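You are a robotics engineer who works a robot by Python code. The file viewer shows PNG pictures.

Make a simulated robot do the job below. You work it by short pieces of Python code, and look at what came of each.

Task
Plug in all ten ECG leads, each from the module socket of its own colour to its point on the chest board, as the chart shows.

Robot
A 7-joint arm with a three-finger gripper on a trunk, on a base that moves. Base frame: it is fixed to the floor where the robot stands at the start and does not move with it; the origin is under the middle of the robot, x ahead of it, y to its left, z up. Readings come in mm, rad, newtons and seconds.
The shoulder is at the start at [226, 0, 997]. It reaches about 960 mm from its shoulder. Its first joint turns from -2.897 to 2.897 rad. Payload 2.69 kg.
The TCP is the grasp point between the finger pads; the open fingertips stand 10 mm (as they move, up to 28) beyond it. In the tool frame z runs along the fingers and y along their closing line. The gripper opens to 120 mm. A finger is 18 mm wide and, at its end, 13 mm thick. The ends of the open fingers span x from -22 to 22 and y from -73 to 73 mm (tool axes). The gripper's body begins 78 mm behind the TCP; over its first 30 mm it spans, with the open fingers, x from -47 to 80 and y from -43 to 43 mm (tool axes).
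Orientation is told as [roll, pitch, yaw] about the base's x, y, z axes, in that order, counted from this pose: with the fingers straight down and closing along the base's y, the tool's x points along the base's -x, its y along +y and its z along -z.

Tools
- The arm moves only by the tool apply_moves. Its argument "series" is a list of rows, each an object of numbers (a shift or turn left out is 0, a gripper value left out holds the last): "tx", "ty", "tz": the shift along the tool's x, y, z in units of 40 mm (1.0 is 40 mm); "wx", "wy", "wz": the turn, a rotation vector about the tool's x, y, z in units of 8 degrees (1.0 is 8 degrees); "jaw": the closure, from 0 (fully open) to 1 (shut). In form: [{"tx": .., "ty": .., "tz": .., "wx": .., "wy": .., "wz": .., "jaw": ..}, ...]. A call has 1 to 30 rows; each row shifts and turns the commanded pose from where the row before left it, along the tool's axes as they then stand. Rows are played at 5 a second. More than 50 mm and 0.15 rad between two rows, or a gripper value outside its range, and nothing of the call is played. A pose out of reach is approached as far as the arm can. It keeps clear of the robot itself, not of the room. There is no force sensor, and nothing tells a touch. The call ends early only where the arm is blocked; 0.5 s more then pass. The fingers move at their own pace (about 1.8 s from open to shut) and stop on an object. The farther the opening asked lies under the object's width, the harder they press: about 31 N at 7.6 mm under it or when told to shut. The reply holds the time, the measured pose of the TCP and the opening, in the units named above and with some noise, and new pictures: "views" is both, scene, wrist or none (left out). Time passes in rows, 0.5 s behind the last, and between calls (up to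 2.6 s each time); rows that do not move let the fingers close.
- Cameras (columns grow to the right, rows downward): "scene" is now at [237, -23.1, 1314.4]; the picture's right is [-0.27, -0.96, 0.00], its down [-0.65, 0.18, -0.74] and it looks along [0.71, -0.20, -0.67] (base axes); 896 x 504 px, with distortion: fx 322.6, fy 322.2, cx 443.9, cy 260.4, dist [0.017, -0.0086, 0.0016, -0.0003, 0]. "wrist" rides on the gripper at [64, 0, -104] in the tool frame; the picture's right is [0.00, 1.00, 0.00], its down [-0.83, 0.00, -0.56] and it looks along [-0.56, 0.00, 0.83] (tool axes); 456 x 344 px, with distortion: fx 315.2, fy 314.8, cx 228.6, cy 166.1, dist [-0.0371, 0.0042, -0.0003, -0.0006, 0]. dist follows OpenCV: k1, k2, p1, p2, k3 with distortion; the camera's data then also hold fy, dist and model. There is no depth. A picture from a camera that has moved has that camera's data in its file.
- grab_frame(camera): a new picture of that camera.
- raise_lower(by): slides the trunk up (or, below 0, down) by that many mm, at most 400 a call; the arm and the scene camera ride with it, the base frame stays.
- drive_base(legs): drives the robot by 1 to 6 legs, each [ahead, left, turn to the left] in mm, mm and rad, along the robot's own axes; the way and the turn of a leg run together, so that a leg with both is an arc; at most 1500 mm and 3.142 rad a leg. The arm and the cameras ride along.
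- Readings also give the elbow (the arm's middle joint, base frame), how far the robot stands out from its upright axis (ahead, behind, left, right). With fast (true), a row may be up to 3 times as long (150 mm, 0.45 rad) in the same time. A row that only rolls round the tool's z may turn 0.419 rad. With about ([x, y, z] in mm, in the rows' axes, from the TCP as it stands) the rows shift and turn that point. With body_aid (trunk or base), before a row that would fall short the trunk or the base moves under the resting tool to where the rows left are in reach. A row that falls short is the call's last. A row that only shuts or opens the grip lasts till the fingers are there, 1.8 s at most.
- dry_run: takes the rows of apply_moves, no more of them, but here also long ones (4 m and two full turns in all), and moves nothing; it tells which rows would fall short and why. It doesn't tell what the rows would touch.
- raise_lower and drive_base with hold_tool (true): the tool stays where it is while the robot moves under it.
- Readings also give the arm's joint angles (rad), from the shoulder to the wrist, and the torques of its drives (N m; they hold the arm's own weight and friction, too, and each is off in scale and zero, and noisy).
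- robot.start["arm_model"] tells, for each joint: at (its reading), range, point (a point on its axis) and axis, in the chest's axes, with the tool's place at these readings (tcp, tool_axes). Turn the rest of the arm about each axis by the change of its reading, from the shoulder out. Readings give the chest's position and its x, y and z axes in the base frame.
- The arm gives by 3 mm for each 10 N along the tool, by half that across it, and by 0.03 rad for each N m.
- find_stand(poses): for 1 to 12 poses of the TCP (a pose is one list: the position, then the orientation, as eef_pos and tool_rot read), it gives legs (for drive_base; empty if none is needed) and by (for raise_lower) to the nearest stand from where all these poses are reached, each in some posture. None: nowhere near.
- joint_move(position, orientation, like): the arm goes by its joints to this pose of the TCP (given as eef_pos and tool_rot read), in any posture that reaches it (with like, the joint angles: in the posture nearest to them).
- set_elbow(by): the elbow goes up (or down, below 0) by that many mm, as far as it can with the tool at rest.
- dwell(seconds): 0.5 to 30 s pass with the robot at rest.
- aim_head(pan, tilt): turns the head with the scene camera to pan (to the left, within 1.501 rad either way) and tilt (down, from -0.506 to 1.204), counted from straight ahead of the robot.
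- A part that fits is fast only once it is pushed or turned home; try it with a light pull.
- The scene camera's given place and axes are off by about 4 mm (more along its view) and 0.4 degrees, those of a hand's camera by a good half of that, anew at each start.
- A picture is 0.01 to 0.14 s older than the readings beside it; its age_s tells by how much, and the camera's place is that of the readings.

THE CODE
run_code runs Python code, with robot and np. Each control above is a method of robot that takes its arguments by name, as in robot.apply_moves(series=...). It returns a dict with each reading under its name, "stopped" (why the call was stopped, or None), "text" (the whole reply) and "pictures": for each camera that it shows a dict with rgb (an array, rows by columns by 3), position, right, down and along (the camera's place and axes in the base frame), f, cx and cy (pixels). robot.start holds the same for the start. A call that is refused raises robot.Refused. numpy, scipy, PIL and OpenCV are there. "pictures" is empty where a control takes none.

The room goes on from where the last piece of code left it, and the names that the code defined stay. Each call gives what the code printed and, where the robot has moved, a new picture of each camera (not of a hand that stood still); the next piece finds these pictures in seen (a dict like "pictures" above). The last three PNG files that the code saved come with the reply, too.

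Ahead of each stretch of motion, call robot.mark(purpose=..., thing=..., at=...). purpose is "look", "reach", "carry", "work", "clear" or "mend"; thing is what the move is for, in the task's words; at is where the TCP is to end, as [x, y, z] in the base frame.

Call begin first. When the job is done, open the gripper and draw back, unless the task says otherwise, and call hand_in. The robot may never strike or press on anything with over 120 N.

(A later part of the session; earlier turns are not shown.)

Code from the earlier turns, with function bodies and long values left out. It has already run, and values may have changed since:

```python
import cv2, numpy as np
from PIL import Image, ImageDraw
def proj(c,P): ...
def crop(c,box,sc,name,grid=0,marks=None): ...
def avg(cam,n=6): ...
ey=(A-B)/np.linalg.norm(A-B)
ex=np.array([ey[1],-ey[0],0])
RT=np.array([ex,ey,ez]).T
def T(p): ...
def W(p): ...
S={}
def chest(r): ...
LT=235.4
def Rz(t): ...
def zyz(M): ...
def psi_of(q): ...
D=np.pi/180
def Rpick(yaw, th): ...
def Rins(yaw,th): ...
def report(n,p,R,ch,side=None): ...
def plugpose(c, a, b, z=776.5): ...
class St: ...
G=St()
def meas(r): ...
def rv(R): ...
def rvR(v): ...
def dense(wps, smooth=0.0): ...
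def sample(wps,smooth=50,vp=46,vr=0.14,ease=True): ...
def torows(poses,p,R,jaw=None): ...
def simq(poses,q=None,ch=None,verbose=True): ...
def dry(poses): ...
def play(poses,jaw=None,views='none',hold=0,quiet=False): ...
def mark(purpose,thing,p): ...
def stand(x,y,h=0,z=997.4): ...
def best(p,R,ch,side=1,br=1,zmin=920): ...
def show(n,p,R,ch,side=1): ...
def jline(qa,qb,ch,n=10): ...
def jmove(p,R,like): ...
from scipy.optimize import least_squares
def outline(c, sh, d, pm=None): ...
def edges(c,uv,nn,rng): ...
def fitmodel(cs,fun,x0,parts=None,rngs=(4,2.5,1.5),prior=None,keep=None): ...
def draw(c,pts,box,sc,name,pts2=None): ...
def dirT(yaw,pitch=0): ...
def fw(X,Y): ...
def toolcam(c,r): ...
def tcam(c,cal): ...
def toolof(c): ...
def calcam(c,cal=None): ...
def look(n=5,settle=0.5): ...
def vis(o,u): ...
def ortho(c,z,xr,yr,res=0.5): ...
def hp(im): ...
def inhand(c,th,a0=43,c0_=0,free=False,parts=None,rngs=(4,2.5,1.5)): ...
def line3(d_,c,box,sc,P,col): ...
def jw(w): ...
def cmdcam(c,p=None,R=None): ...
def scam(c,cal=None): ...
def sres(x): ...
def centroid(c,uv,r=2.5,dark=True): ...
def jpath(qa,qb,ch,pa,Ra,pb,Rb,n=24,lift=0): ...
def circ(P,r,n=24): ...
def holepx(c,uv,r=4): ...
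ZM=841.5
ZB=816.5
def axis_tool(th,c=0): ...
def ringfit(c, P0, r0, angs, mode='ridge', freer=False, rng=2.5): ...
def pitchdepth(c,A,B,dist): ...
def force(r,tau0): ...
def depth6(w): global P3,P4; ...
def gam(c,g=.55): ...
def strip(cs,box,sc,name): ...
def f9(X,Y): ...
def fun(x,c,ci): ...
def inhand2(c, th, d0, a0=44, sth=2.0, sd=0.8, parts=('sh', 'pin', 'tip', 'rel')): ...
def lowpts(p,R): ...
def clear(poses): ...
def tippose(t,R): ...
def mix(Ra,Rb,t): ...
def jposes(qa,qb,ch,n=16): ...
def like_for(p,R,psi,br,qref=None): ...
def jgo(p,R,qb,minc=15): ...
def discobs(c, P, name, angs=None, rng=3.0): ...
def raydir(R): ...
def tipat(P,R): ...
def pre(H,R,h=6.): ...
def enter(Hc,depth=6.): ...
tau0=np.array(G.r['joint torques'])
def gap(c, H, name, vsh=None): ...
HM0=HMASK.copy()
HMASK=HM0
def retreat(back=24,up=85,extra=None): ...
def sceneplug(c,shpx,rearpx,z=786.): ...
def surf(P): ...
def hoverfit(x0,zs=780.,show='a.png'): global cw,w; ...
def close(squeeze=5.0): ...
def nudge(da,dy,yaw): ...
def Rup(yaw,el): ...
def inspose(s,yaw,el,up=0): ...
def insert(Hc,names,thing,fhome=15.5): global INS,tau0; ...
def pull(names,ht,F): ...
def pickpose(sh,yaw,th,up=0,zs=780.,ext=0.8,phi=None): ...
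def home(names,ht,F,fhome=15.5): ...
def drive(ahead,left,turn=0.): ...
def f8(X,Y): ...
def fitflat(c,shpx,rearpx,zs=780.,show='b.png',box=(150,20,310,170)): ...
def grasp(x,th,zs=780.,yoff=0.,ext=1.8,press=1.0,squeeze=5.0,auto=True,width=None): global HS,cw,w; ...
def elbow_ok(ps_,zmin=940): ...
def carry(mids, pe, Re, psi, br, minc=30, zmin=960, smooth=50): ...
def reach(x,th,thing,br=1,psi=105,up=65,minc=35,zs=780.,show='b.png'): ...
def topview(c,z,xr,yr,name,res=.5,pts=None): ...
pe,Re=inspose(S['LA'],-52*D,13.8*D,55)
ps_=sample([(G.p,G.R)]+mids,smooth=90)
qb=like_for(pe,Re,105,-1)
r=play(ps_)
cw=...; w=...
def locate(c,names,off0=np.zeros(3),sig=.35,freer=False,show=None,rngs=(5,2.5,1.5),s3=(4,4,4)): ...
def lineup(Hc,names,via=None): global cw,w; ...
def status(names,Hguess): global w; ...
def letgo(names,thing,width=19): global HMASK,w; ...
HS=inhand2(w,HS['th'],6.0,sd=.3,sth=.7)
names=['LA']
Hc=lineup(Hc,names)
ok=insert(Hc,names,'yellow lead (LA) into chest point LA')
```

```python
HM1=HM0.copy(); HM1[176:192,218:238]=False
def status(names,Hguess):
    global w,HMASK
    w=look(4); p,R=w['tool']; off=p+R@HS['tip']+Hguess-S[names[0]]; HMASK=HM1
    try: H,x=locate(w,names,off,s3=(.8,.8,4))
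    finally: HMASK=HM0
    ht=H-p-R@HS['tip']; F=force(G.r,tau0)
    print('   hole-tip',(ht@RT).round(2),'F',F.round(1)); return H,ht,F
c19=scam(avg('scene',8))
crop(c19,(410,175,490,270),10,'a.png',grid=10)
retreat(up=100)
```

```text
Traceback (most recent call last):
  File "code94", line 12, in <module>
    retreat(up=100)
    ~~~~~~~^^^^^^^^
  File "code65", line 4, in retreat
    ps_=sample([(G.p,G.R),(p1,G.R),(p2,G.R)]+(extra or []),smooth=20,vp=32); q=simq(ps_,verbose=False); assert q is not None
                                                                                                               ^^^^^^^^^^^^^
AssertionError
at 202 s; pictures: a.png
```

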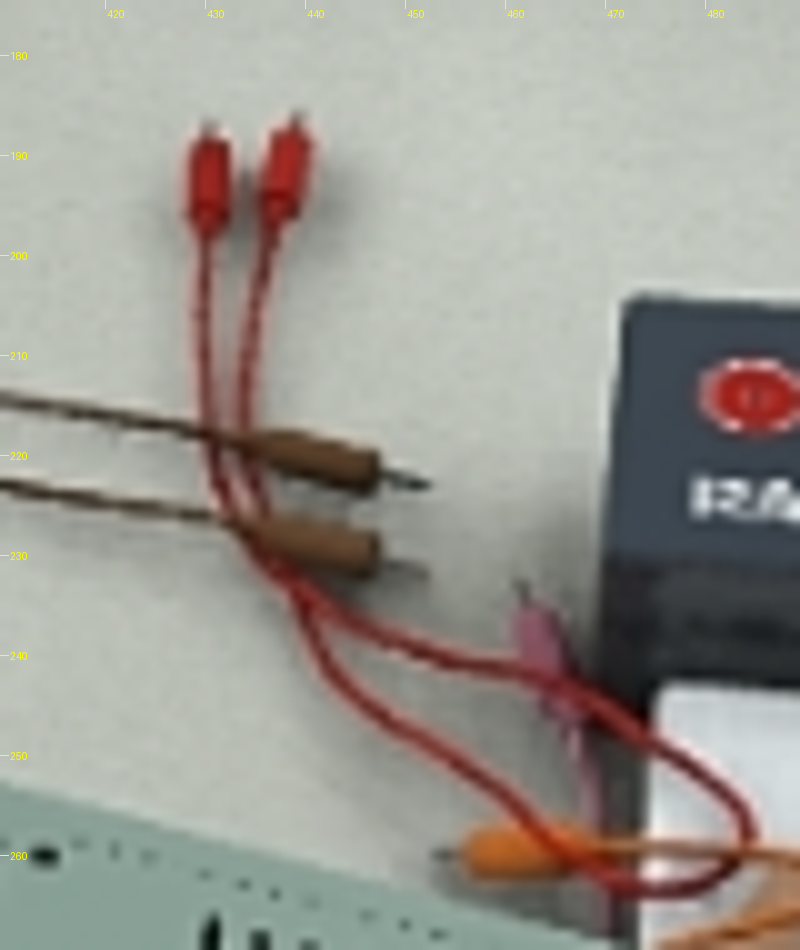

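```python
def f10(X,Y): return (410+X/10-.5,175+Y/10-.5)
rL=sceneplug(c19,f10(209,148),f10(209,220)); rR=sceneplug(c19,f10(292,140),f10(279,210))
tp=G.p+G.R@HS['tip']; f=G.R[:,2]*[1,1,0]; f/=np.linalg.norm(f)
p1=tipat(tp-17*f+[0,0,5],Rz(-5*D)@G.R); p2=tipat(tp-30*f+[0,0,75],Rz(-12*D)@G.R); p3=tippose([370,-20,960],Rup(-45*D,32*D))
TH=9*D; PHI=0
pp,Rp=pickpose(rL[:2],rL[2],TH,up=60); show('red',pp,Rp,chest(G.r))
ps_=sample([(G.p,G.R),p1,p2],smooth=16,vp=30); q=simq(ps_)
qb=like_for(pp,Rp,100,-1); jline(q,qb,chest(G.r),8); print(clear(jposes(q,qb,chest(G.r))))
```

```text
plug [603.2 300.7] yaw 7.4 res 0.12
plug [611.2 279.4] yaw 0.6 res 0.12
red         psi 105 [-0.66  1.83  1.73  0.95  1.33  1.45  2.74] m 0.26 ez 1085 | psi 90 [-0.67  1.71  1.5   0.95 -1.58 -1.57 -0.42] m 0.44 ez 1051 |
ok 5 q [-1.081  1.803  1.73   2.453  0.11  -0.231  1.357] psi 106 min margin 0.1 min elbow z 1009
0.0 [306. -97. 915.] [ 0.43 -0.87 -0.24] [ 0.12 -0.21  0.97] wrist [194. 133. 978.]
0.12 [431. -46. 920.] [ 0.67 -0.7  -0.25] [0.42 0.08 0.9 ] wrist [255. 139. 986.]
0.25 [532.  27. 918.] [ 0.83 -0.47 -0.3 ] [0.52 0.46 0.72] wrist [313. 149. 998.]
0.38 [602. 109. 909.] [ 0.89 -0.21 -0.4 ] [0.39 0.81 0.45] wrist [ 366.  165. 1013.]
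0.5 [639. 188. 893.] [ 0.85  0.01 -0.52] [0.07 0.99 0.14] wrist [ 414.  184. 1030.]
0.62 [647. 252. 873.] [ 0.73  0.17 -0.66] [-0.33  0.94 -0.12] wrist [ 456.  207. 1048.]
0.75 [635. 292. 855.] [ 0.55  0.22 -0.81] [-0.69  0.67 -0.28] wrist [ 491.  233. 1067.]
0.88 [610. 306. 843.] [ 0.34  0.17 -0.92] [-0.92  0.28 -0.29] wrist [ 519.  262. 1086.]
1.0 [581. 298. 843.] [ 0.16  0.02 -0.99] [-0.98 -0.13 -0.16] wrist [ 540.  292. 1103.]
43.9
at 202 s; pictures: none, as the robot has not moved
```

```python
DONE=['mV6','V6','mV5','V5','mLA','LA']
def surf0(P):
    t=T(P)
    if 395<t[0]<500 and abs(t[1]-5)<195: return ZM
    if 20<t[0]<400 and abs(t[1]-5)<178: return ZB
    x0=435+(t[1]+220)*.13
    if t[0]>x0 and -640<t[1]<-205: return 780+min(280,(t[0]-x0)*1.65)
    return 780.
def surf(P):
    h=surf0(P)
    for n in DONE:
        if np.linalg.norm((P-S[n])[:2])<45: h=max(h,S[n][2]+40)
    return h
def lowpts(p,R):
    return [p+R@np.array(v) for v in ([22,0,28],[-22,0,28],[-37,0,32],[-25,0,-30],[-47,0,-86],[-47,0,-120],[80,0,-95])]+[p-k*R[:,2]-[0,0,h] for k,h in ((175,50),(LT,60))]
p2=tipat(tp-30*f+[0,0,135],Rz(-6*D)@G.R)
ps_=sample([(G.p,G.R),p1,p2],smooth=16,vp=32); q=simq(ps_)
pp,Rp=pickpose(rL[:2],rL[2],TH,up=75); qb=like_for(pp,Rp,100,-1)
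c=clear(jposes(q,qb,chest(G.r),30)); print(c)
if c>38:
    play(ps_); mark('reach','red lead (RA), first plug',pp-[0,0,75])
    if jgo(pp,Rp,qb,35): x=hoverfit(rL,show='b.png')
```

```text
ok 6 q [-1.113  2.014  1.569  2.511  0.003 -0.343  1.179] psi 114 min margin 0.05 min elbow z 1010
74.9
t 203.1 T [293.1 -75.1 981.2] err [ 1.2  -0.99 -0.66] [-0.08  0.16  0.25] w 18.8 q [-1.11, 1.979, 1.557, 2.512, -0.094, -0.353, 1.286] tau [-0.2, 12.8, -9.89, -1.8, 0.9, -0.25, -0.06] elbow [  65.  445. 1141.]
t 206.3 T [575.9 297.1 885.2] err [-0.66 -0.11 -0.7 ] [-0.03 -0.17  0.08] w 18.8 q [-0.667, 1.765, 1.552, 0.935, -1.655, -1.553, -0.41] stopped None
cam-tool T [577.82 297.02 886.07] lag [ 1.27 -0.2   0.17] [-0.08 -0.21  0.21] w 18.8 tau [-0.37, 33.43, -9.6, -1.06, 0.26, 0.18, -0.08]
plug [603.36 299.44] yaw 6.4 res 0.16 moved [ 0.15 -1.23 -0.02]
at 207 s; pictures: scene, wrist, b.png
```

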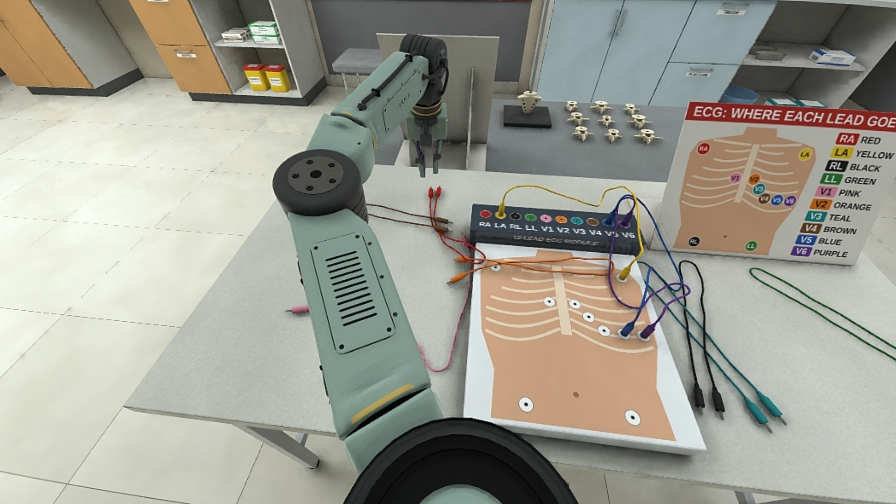

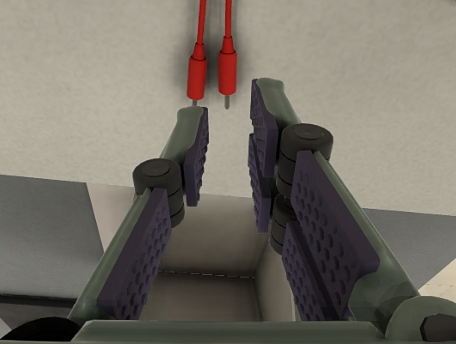

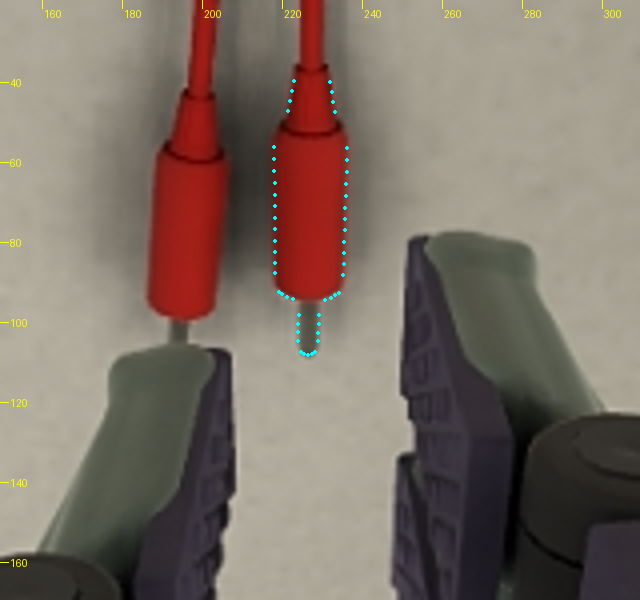

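```python
xN=fitflat(cw,(194.5,96),(197.5,57),show=None); xT=x.copy()
pp,Rp=pickpose(xT[:2],xT[2],TH,ext=1.5); d=dirT(xT[2]); yv=Rp[:,1]
for s_ in (0,20,30,40): print(s_,(W(np.r_[xN[:2],0])-dirT(xN[2])*s_-W(np.r_[xT[:2],0]))@np.array([d,yv]).T)
p1=pp-19*d+3.6*yv
play(sample([(G.p,G.R),(p1+[0,0,22],Rp),(p1+[0,0,10],Rp)],smooth=10,vp=18),jaw=jw(15.6),quiet=True)
w=look(4); cw=cmdcam(w); x2=fitmodel([cw],lambda x,c,ci:outline(c,W([x[0],x[1],785.8]),dirT(x[2])),xT,rngs=(4,2.5,1.5),parts=('body','rel'),prior=lambda x:np.array([(x[:2]-xT[:2])@(d@RT)[:2]]))[0];print(x2-xT)
crop(gam(w,.7),(160,60,280,200),6,'a.png',grid=10)
```

```text
plug [610.09 278.03] yaw -0.8 res 0.12
0 [  4.286 -22.036]
20 [-15.556 -19.525]
30 [-25.477 -18.269]
40 [-35.398 -17.014]
cam-tool T [556.99 298.03 822.56] lag [0.32 0.24 1.66] [ 0.05 -0.19  0.19] w 15.8 tau [-0.32, 32.44, -11.26, -0.27, 0.26, 0.18, -0.1]
[-0.003 -0.02   0.   ]
at 209 s; pictures: scene, wrist, a.png
```

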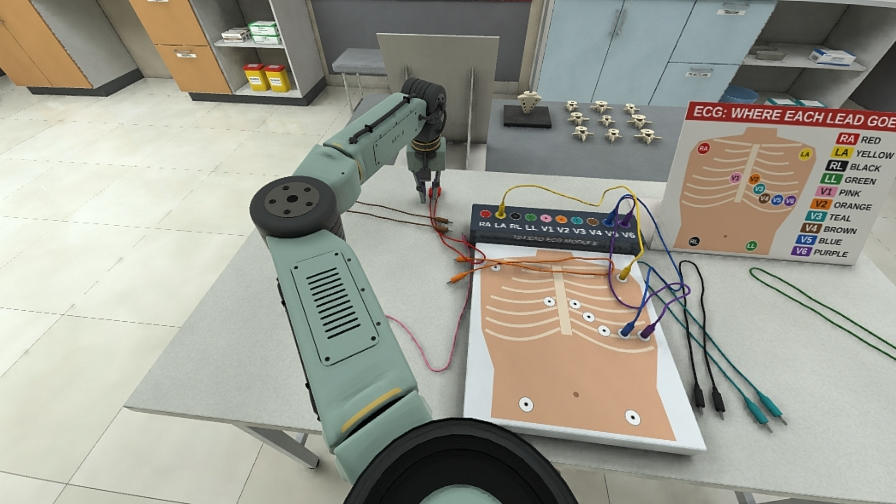

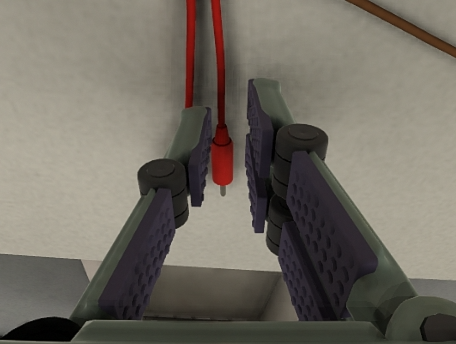

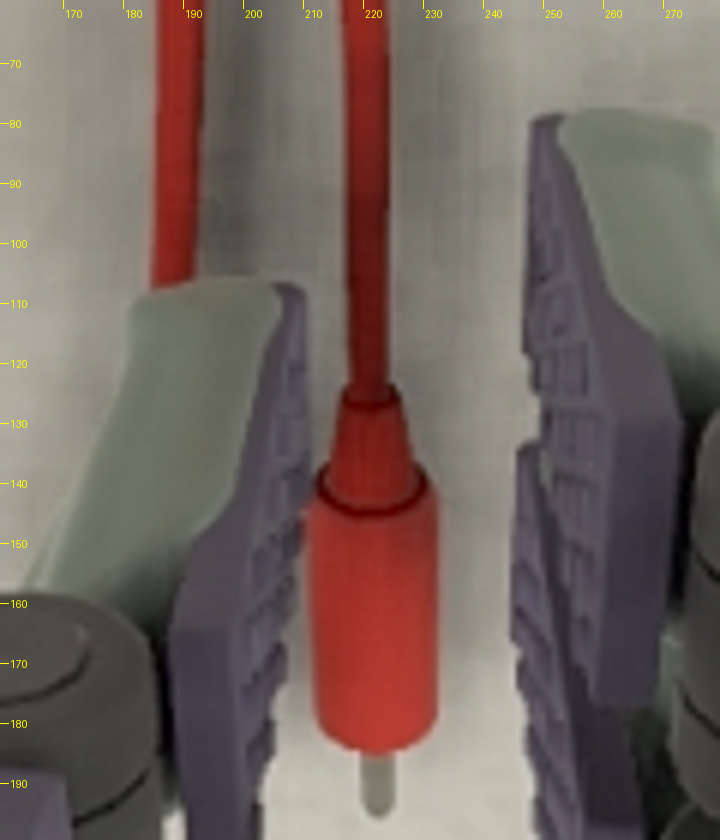

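```python
p1=p1+.6*yv
play([(p1+[0,0,5],Rp),(p1+[0,0,.6],Rp)],quiet=True)
play([(pp-19*d+2*yv+[0,0,.8],Rp),(pp-19*d+[0,0,.8],Rp),(pp-19*d+[0,0,.8],Rp)],jaw=jw(33),quiet=True)
play(sample([(G.p,Rp),(pp+[0,0,1.8],Rp)],vp=6),jaw=lambda i,n: jw(19) if i>=n-2 else None,quiet=True,hold=1)
w=look(4); cw=cmdcam(w); x2,e,_=fitmodel([cw],lambda x,c,ci:outline(c,W([x[0],x[1],785.8]),dirT(x[2])),xT,rngs=(5,2.5,1.5));print(x2-xT,e)
draw(dict(cw,rgb=gam(w,.7)),proj(cw,[o[1] for o in outline(cw,W([x2[0],x2[1],785.8]),dirT(x2[2]))]),(130,40,290,200),5,'a.png')
```

```text
cam-tool T [575.68 298.33 812.93] lag [-0.28  1.99  0.23] [-0.04 -0.03  0.05] w 18.8 tau [0.01, 33.2, -10.52, -0.06, 0.16, 0.22, -0.13]
[5.166 2.041 0.045] 0.23352946331463537
at 212 s; pictures: scene, wrist, a.png
```

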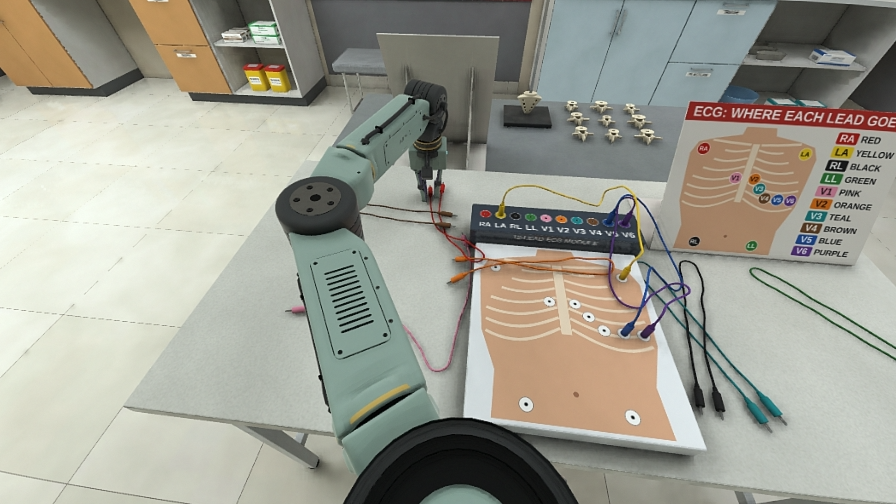

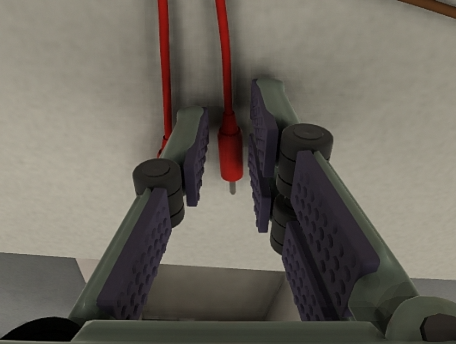

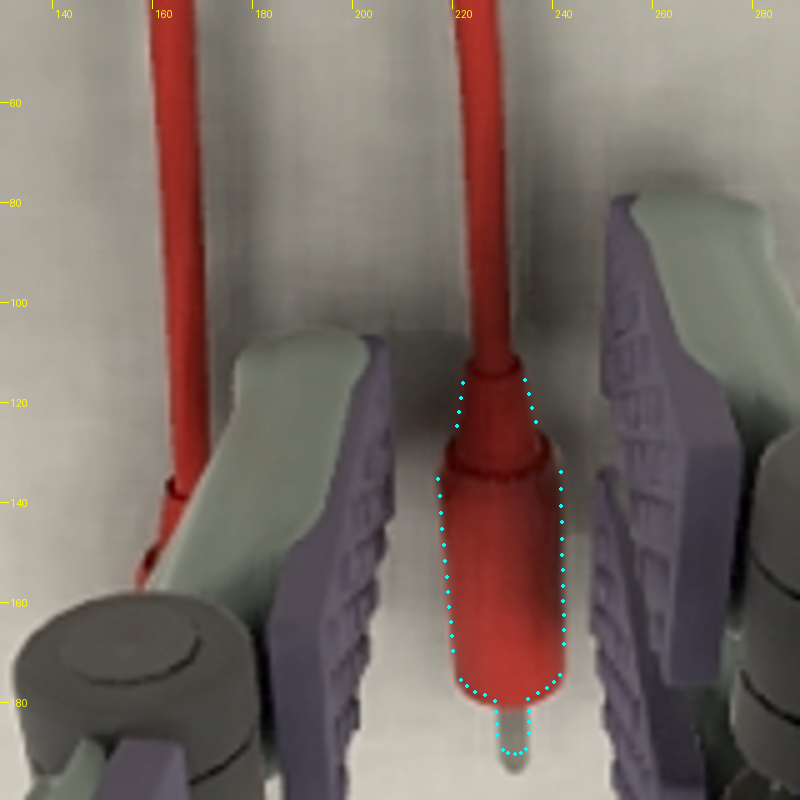

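```python
def finish_grasp(x2,th,zs=780.,ext=1.3,press=1.0,squeeze=5.0):
    global w
    pp,Rp=pickpose(x2[:2],x2[2],th,zs=zs,ext=ext); tau0=np.array(G.r['joint torques'])
    play(sample([(G.p,G.R),(pp+[0,0,2],Rp)],vp=6,vr=.06,ease=False)+[(pp-[0,0,press],Rp)],quiet=True); w=look(4)
    xx,sh,dd,t=inhand(w,th,44*np.cos(th)+ext); F=force(G.r,tau0); print('F',F.round(1))
    draw(dict(t,rgb=gam(w,.7)),proj(t,[o[1] for o in outline(t,sh,dd)]),(180,70,280,200),5,'a.png')
    if not(.1<xx[0]-44*np.cos(th)<2.8 and abs(xx[1])<2.2 and F[2]>1.0): print('not closed'); return False
    return close(squeeze)
x2=fitflat(cw,(231,176),(228.5,130),show=None)
ok=finish_grasp(x2,TH)
```

```text
plug [610.36 301.78] yaw 9.0 res 0.24
cam-tool T [583.58 298.29 811.18] lag [0.27 0.79 1.28] [ 0.02 -0.06  0.3 ] w 18.8 tau [-0.13, 31.62, -9.0, -0.41, 0.07, -0.05, -0.09]
a 43.65 (corner 43.46) y 0.27 yaw -0.23 pitch,n  res 0.27 sh [-22.025   0.274  28.901]
F [ 0.3 -0.3  3. ]
width 11.8
at 215 s; pictures: scene, wrist, a.png
```

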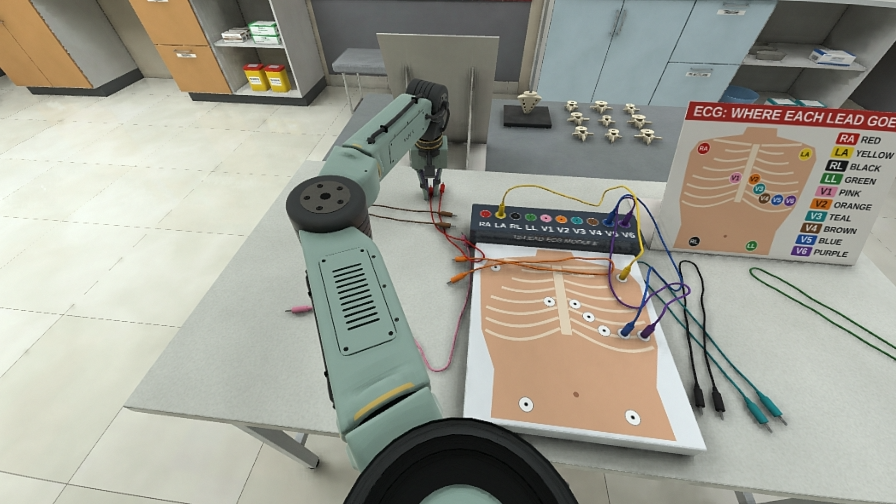

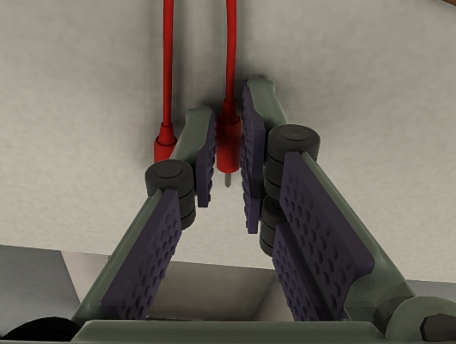

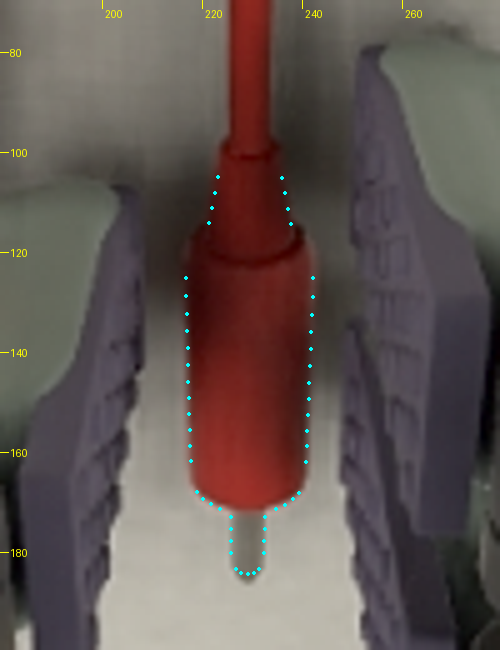

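```python
mark('carry','red lead (RA) to module socket RA',S['mRA']+[0,0,25])
r=play(sample([(G.p,G.R),(G.p+[0,0,55]-35*ex,G.R)],vp=30),quiet=True)
wl=calcam(avg('wrist',4)); HS=inhand2(wl,7.5*D,5.7,sd=.5,sth=2.5,a0=44.3)
strip([wl],(200,90,260,205),5,'a.png')
ch=chest(G.r); qa=np.array(G.r['joint angles'])
pe,Re=inspose(S['mRA'],-18*D,8.5*D,60); show('mRA',pe,Re,ch); qb=like_for(pe,Re,105,-1); jline(qa,qb,ch,8)
ps_=sample(jpath(qa,qb,ch,G.p,G.R,pe,Re,lift=50),smooth=0); simq(ps_); print(clear(ps_))
```

```text
a 44.21 (corner 43.85) y -0.45 yaw -1.14 th 4.7 d 3.16 res 0.24 tip [-35.966  -0.718  29.402]
mRA         psi 125 [-1.28  2.11  1.88  2.38 -2.85  0.74 -2.32] m 0.01 ez 1169 | psi 105 [-1.36  1.79  1.72  2.38  0.04 -0.68  1.32] m 0.18 ez 1068 |
0.0 [552. 299. 838.] [ 0.16  0.03 -0.99] [-0.98 -0.16 -0.16] wrist [ 512.  292. 1099.]
0.12 [568. 335. 839.] [ 0.31  0.19 -0.93] [-0.94  0.19 -0.27] wrist [ 487.  285. 1084.]
0.25 [582. 357. 849.] [ 0.47  0.3  -0.83] [-0.8   0.55 -0.25] wrist [ 459.  277. 1068.]
0.38 [591. 361. 866.] [ 0.62  0.35 -0.7 ] [-0.56  0.82 -0.1 ] wrist [ 426.  270. 1051.]
0.5 [592. 347. 886.] [ 0.76  0.32 -0.56] [-0.28  0.95  0.16] wrist [ 390.  263. 1034.]
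0.62 [582. 315. 905.] [ 0.88  0.23 -0.43] [-0.01  0.89  0.45] wrist [ 351.  256. 1017.]
0.75 [558. 269. 920.] [ 0.95  0.08 -0.31] [0.18 0.67 0.72] wrist [ 308.  248. 1001.]
0.88 [518. 213. 931.] [ 0.97 -0.11 -0.21] [0.24 0.34 0.91] wrist [262. 240. 987.]
1.0 [461. 152. 937.] [ 0.94 -0.31 -0.15] [ 0.15 -0.03  0.99] wrist [214. 232. 976.]
ok 27 q [-1.31   2.018  1.831  2.381  0.225 -0.713  0.957] psi 119 min margin 0.09 min elbow z 1062
18.6
at 217 s; pictures: scene, wrist, a.png
```

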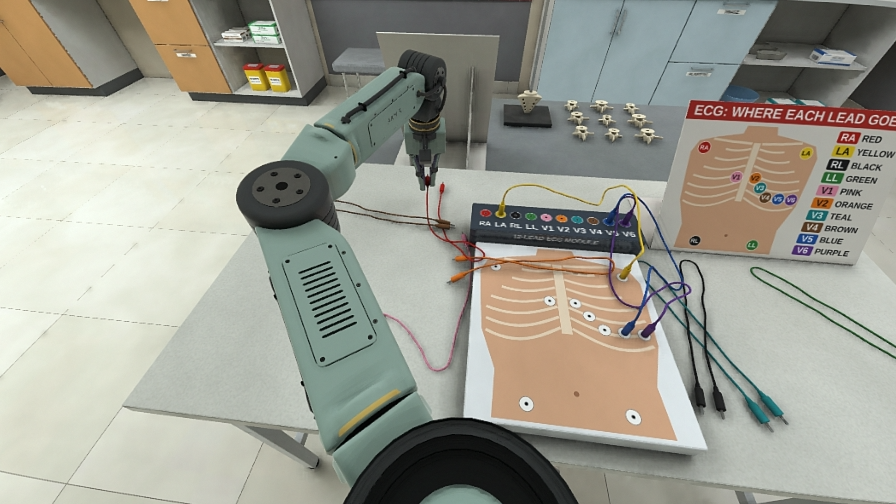

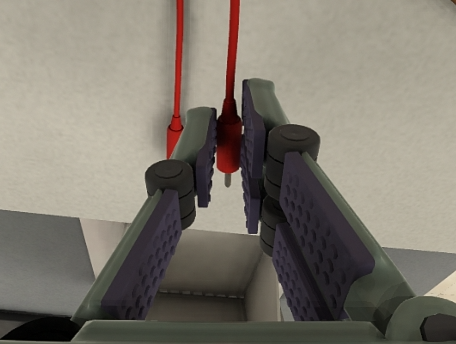

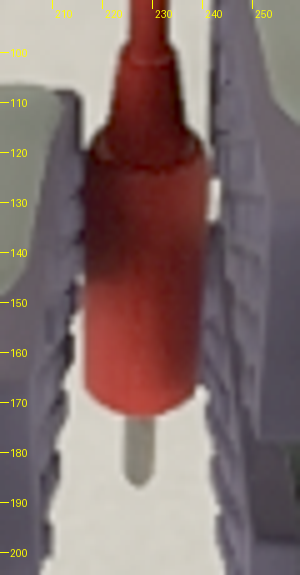

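```python
HS=inhand2(wl,5.3*D,4.7,sd=.25,sth=.7,a0=44.)
pe,Re=inspose(S['mRA']+6*ey,-18*D,7.5*D,60); qb=like_for(pe,Re,105,-1)
ps_=sample(jpath(qa,qb,ch,G.p,G.R,pe,Re,lift=45),smooth=0); print(dry(ps_))
if elbow_ok(ps_):
    r=play(ps_); w=look(); cw=cmdcam(w); inhand2(w,5.3*D,4.7,sd=.25,sth=.7)
    names=['mRA']; Hc,x_=locate(cw,names,RT@np.array([-1.5,-1.5,.3]),show='b.png',rngs=(7,4,2.5,1.5),s3=(3,3,1.))
```

```text
a 43.25 (corner 43.84) y -0.43 yaw -1.14 th 4.9 d 4.34 res 0.24 tip [-35.105  -0.706  28.317]
every row is in reach
ok 27 q [-1.319  2.011  1.848  2.378  0.28  -0.716  0.926] psi 119 min margin 0.11 min elbow z 1061
t 223.2 T [434.6 164.5 939.9] err [-0.52 -1.7  -0.11] [ 0.05 -0.1  -0.21] w 11.8 q [-1.349, 1.892, 1.787, 2.377, 0.188, -0.689, 1.112] tau [-0.53, 16.61, -11.65, -0.82, 1.53, -0.38, -0.04] elbow [  -2.  499. 1106.]
cam-tool T [434.73 165.87 941.22] lag [-0.43 -0.38  1.21] [-0.18 -0.15  0.01] w 11.8 tau [0.08, 17.9, -11.96, -1.32, 1.43, -0.54, -0.12]
a 43.16 (corner 43.85) y -0.42 yaw -1.16 th 4.7 d 4.27 res 0.23 tip [-35.008  -0.701  28.241]
shift [-1.71  0.79 -0.09] pts [48] own 0.01 res 0.04
at 224 s; pictures: scene, wrist, b.png
```

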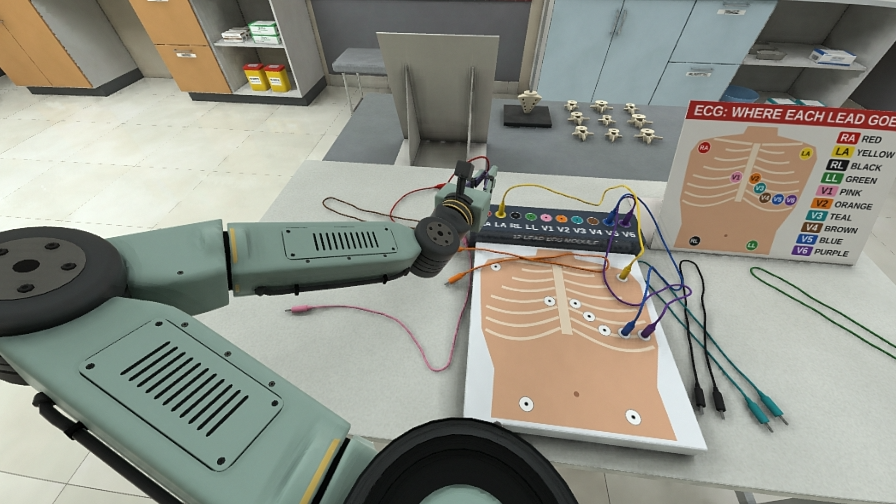

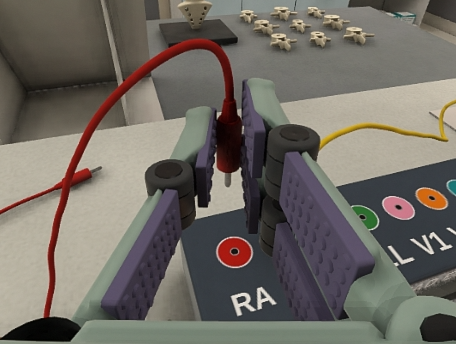

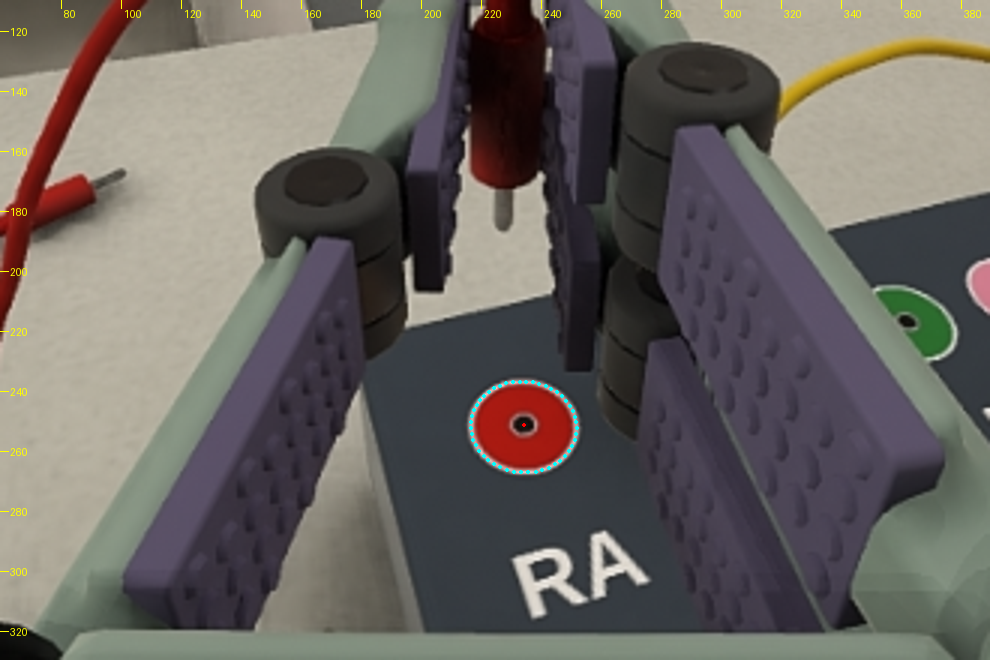

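```python
HS=inhand2(w,5.3*D,4.7,sd=.25,sth=.7)
names=['mRA','mLL','mV1']
Hc=lineup(Hc,names)
ok=insert(Hc,names,'red lead (RA) into module socket RA')
if ok: letgo(names,'red lead (RA), module end')
strip(INS,(200,100,260,205),5,'a.png')
```

```text
a 43.16 (corner 43.85) y -0.42 yaw -1.16 th 4.7 d 4.27 res 0.23 tip [-35.008  -0.701  28.241]
cam-tool T [427.74 164.71 885.48] lag [ 1.1   1.36 -0.33] [-0.25 -0.04 -0.  ] w 11.8 tau [0.5, 18.12, -11.02, 0.5, 1.5, -0.45, -0.09]
shift [ 0.15 -2.3  -1.5 ] pts [10, 48, 48] own 1.12 res 0.14
hole-tip [ 8.88 -4.25 -7.41]
cam-tool T [435.56 160.54 874.56] lag [-0.15  1.5   3.16] [-0.27 -0.53 -0.06] w 11.8 tau [0.29, 17.28, -7.52, 0.35, -0.09, 0.01, -0.13]
shift [ 0.18 -0.47 -0.78] pts [9, 48, 48] own 0.81 res 0.15
   hole-tip [-0.49  0.25  4.32] F [ 0.2 -1.   7.5]
lean [-2.6  0.9]
cam-tool T [433.3  160.65 867.33] lag [-1.04  1.16  8.85] [-0.31 -1.63  0.15] w 11.8 tau [0.89, 14.47, -1.25, 1.05, -2.47, 0.92, -0.15]
shift [-0.48 -0.35 -0.59] pts [8, 48, 38] own 0.63 res 0.12
   hole-tip [ 0.43 -0.09 11.29] F [ 2.6 -2.2 18.8]
NOT HOME
at 230 s; pictures: scene, wrist, b.png, a.png
```

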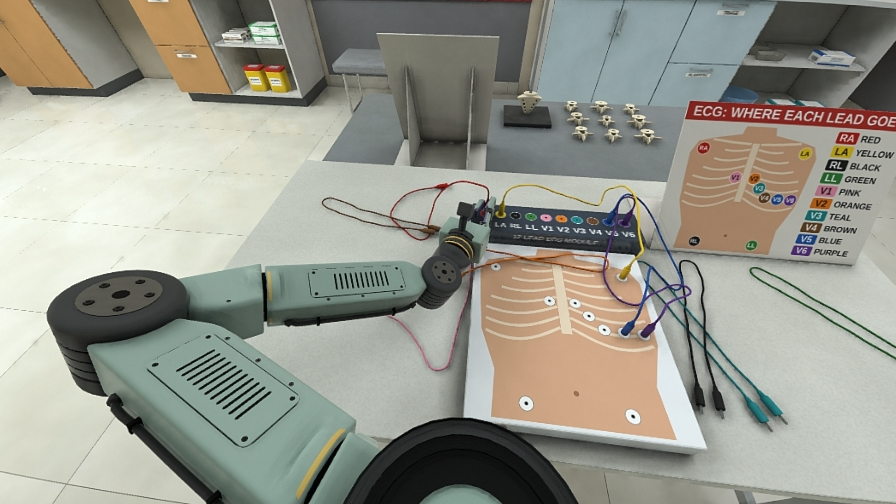

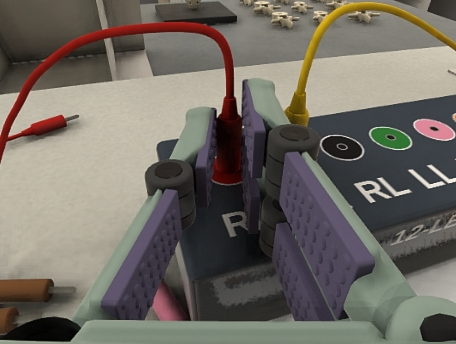

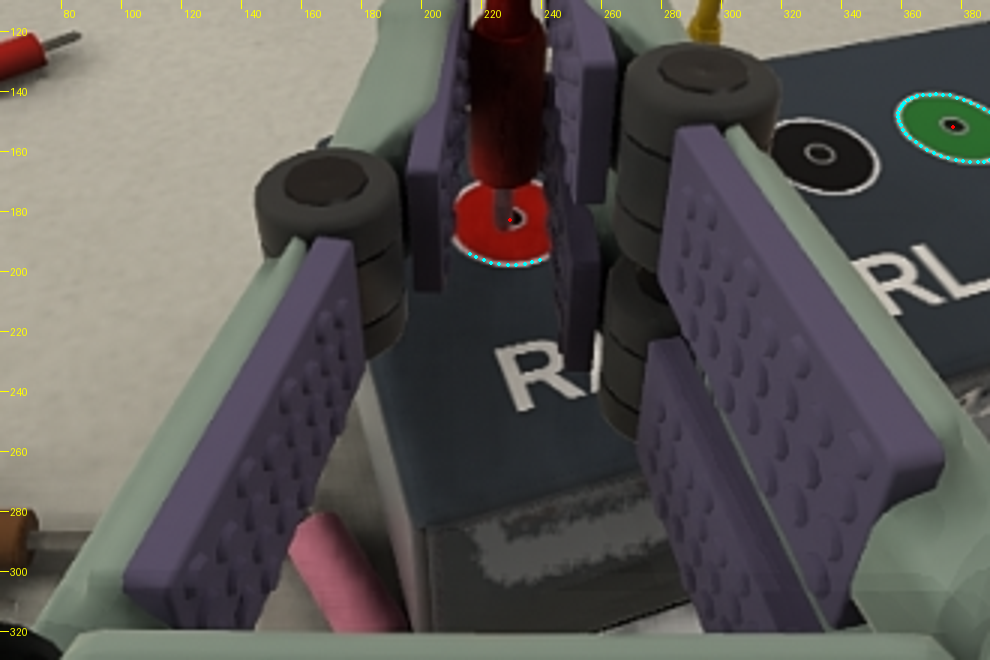

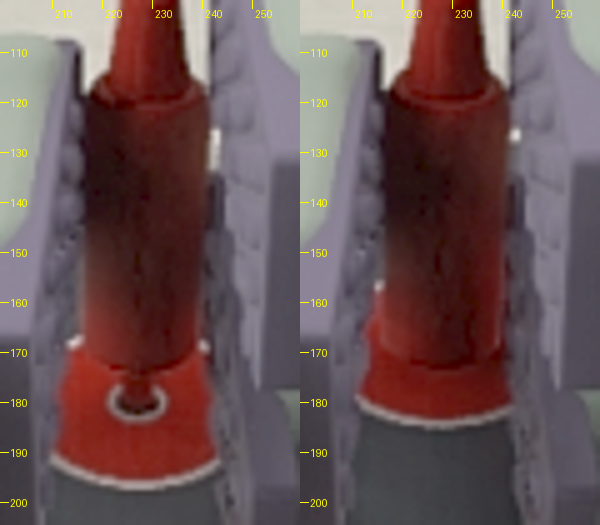

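```python
sc=scam(avg('scene',6)); Image.fromarray(sc['rgb']).resize((1792,1008),Image.BICUBIC).save('a.png')
wl=calcam(avg('wrist',4)); Image.fromarray(gam(wl)).resize((1368,1032),Image.BICUBIC).save('b.png')
strip(INS[-3:]+[wl],(200,100,260,205),5,'c.png')
```

```text
at 230 s; pictures: a.png, b.png, c.png
```

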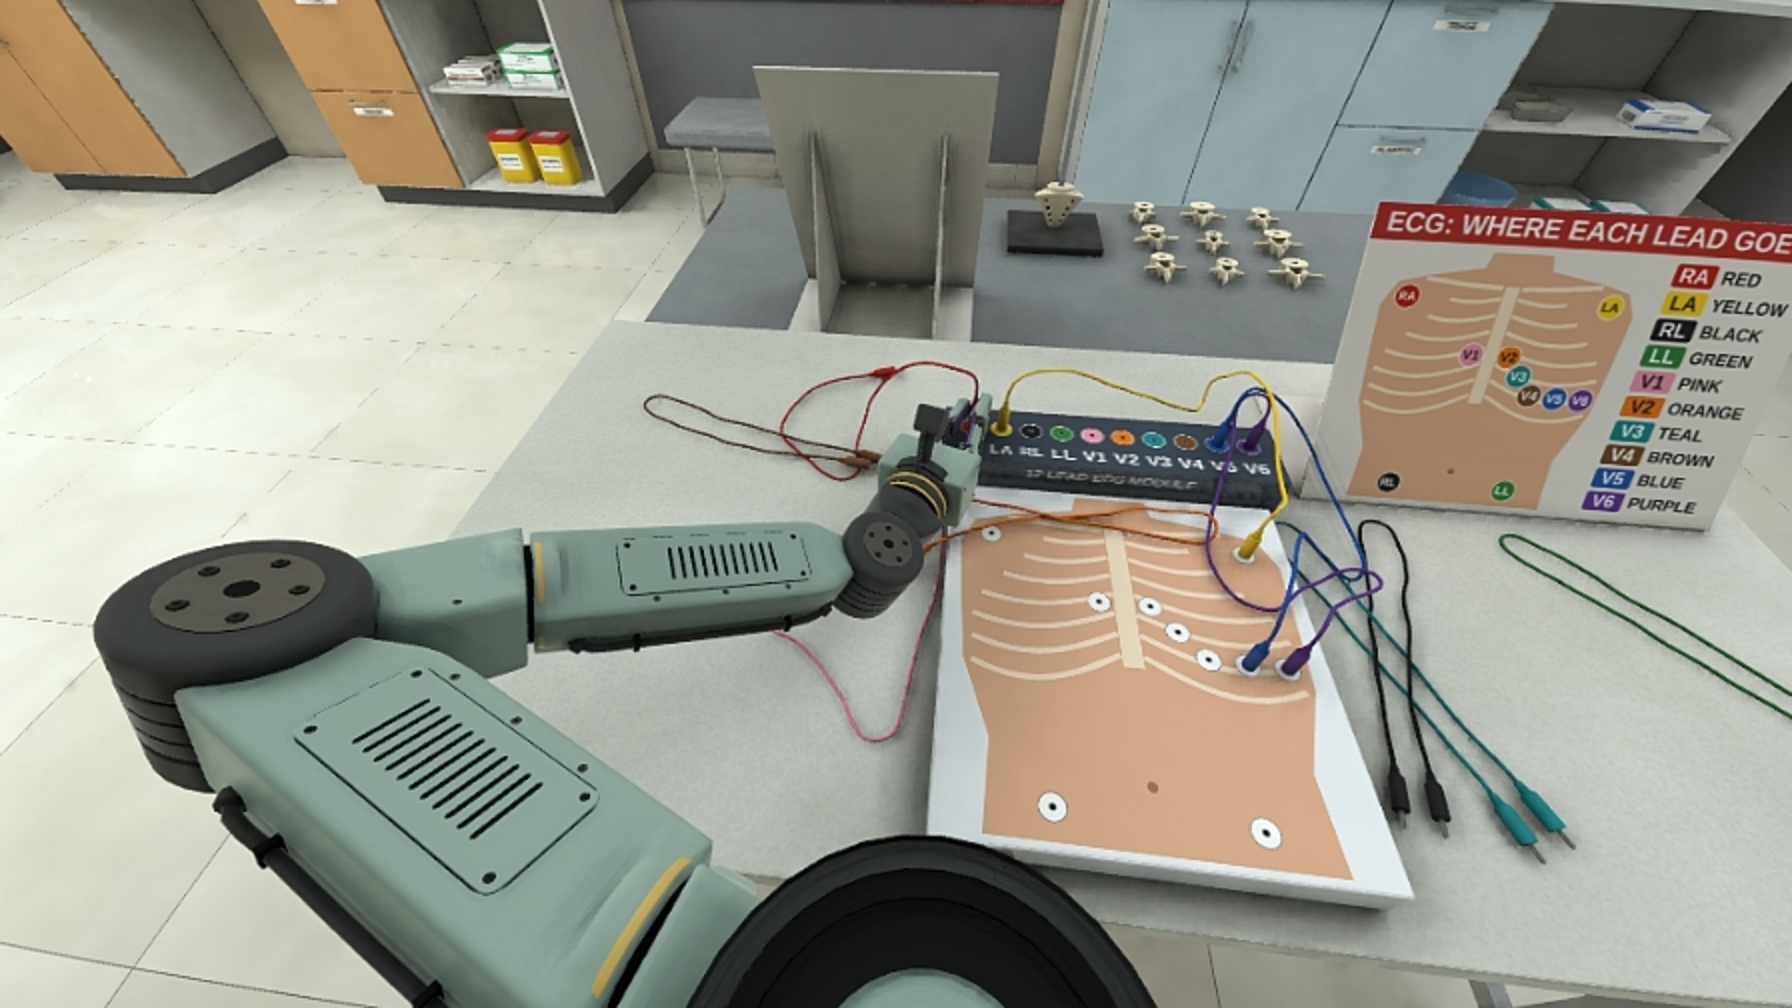

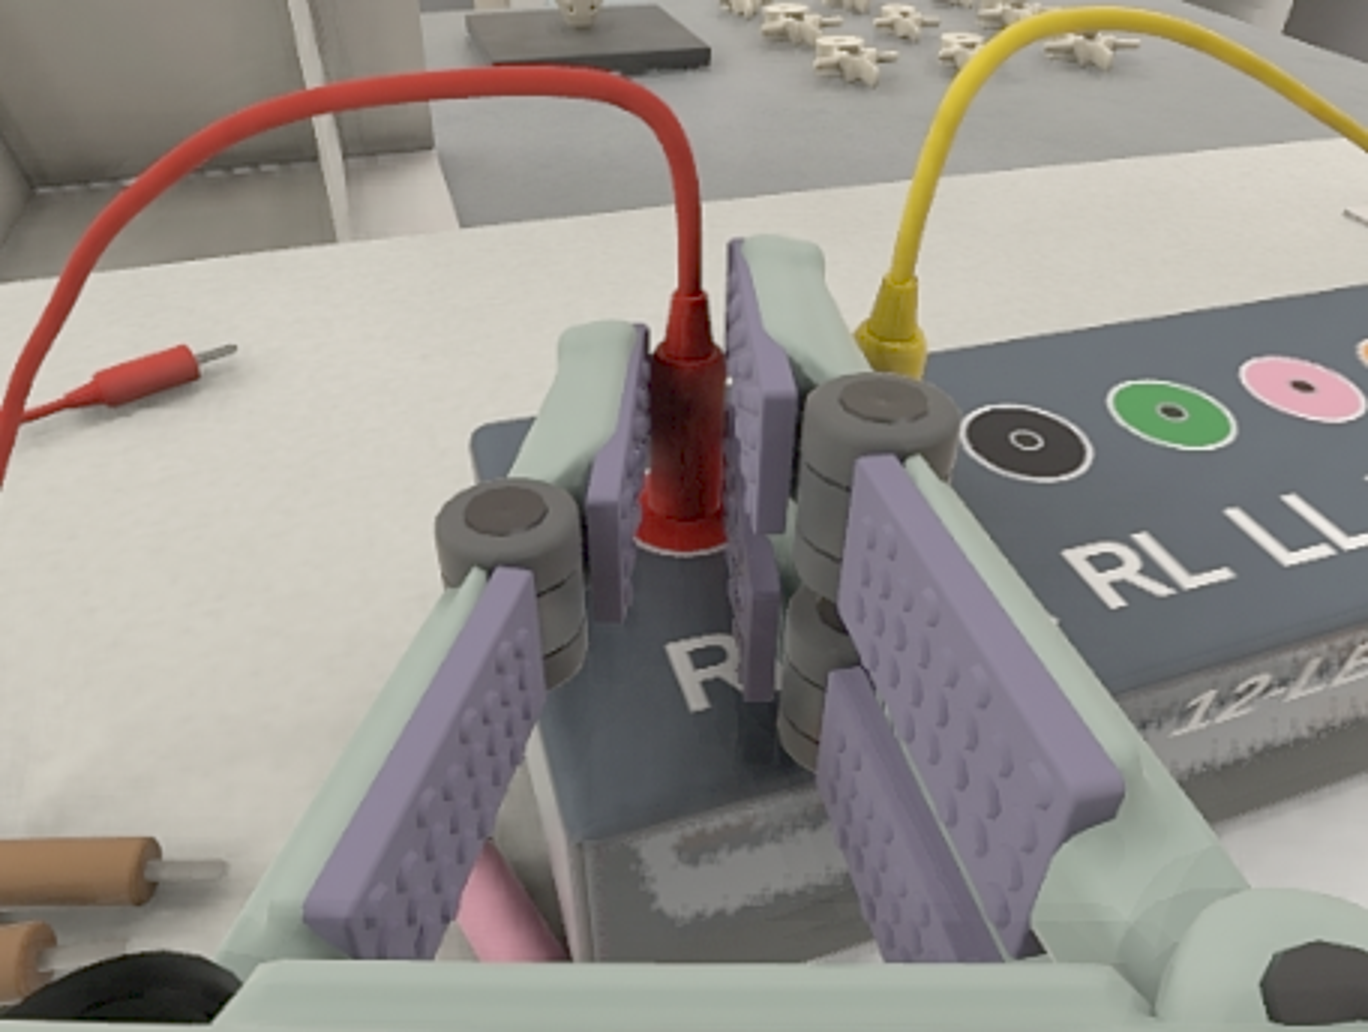

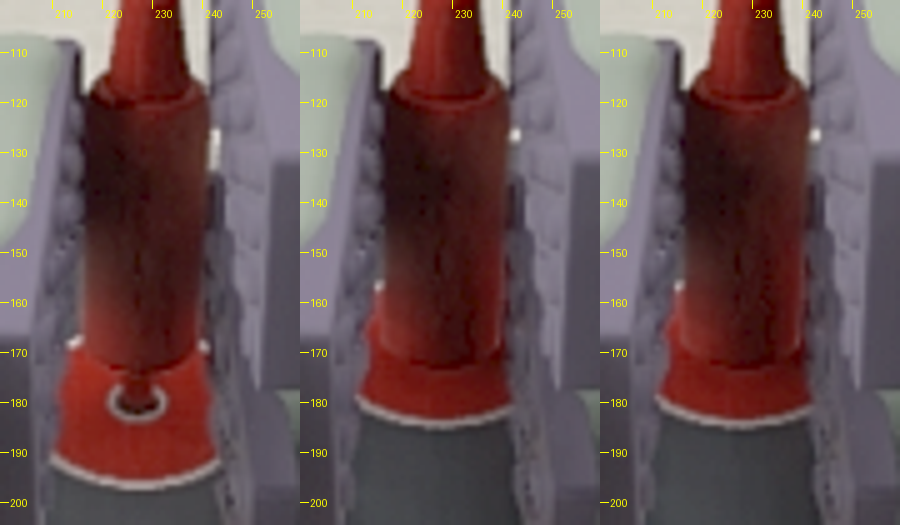

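```python
p0=G.p.copy(); mark('mend','red lead, module end',p0+[0,0,3])
play([(p0+[0,0,4.5],G.R),(p0+[0,0,8.3],G.R)],quiet=True)
play([(p0+[0,0,8.5],G.R),(p0+[0,0,9.5],G.R),(p0+[0,0,11.5],G.R)],jaw=jw(16.5),quiet=True)
w=look(4); INS.append(w); tau0=np.array(G.r['joint torques'])
strip(INS[-3:],(200,100,260,205),5,'a.png')
```

```text
cam-tool T [435.23 159.79 869.96] lag [ 0.88  0.29 -0.03] [-0.31  0.19  0.09] w 17.4 tau [0.36, 17.76, -11.58, 0.39, 1.54, -0.45, -0.11]
at 232 s; pictures: scene, wrist, a.png
```

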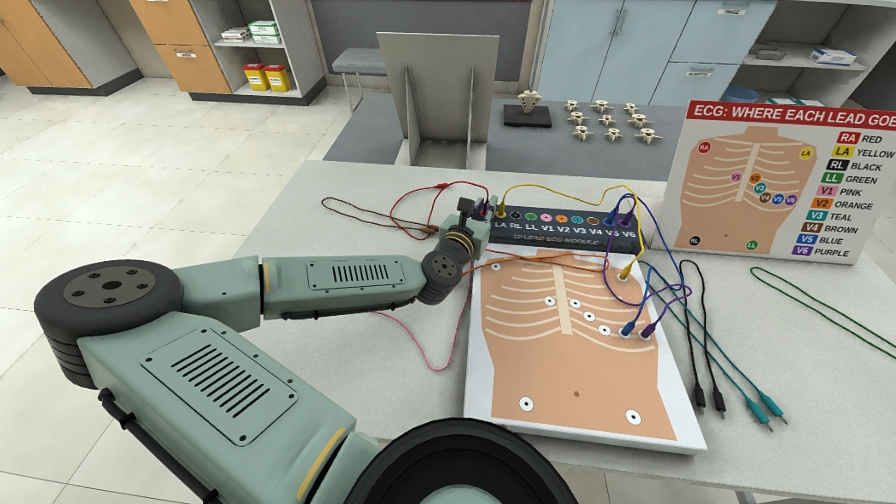

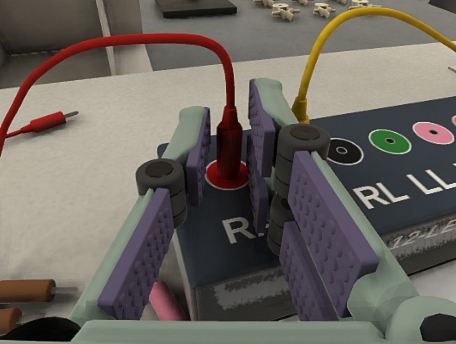

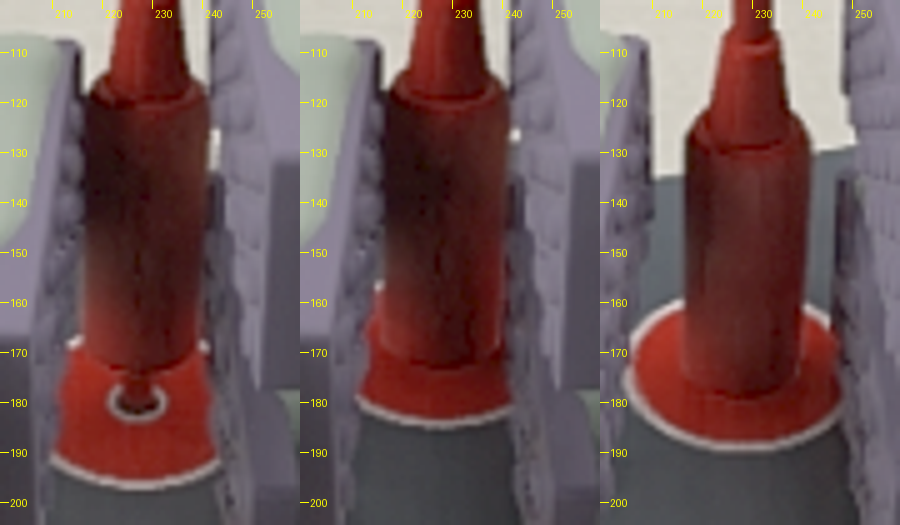

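```python
def gapnow(w,names,up=11):
    global HMASK
    p,R=w['tool']; HMASK=HM0.copy(); HMASK[100:200,205:250]=False; HMASK[100:176,214:243]=True
    try:
        Hw,_=locate(w,names,p+R@HS['tip']+[0,0,up]-S[names[0]],s3=(1.5,1.5,2)); HMASK=np.zeros_like(HM0); g=gap(w,Hw,names[0]); print('gap',g,'hole-tip',((Hw-p-R@HS['tip'])@RT).round(2))
    finally: HMASK=HM0
    return g
w=calcam(avg('wrist',8)); gapnow(w,names,8)
crop(gam(w),(200,150,260,200),16,'a.png',grid=5)
```

```text
shift [ 0.12 -1.55 -0.82] pts [27, 48, 42] own 0.99 res 0.18
gap 0.9 hole-tip [0.01 0.04 9.16]
at 232 s; pictures: a.png
```

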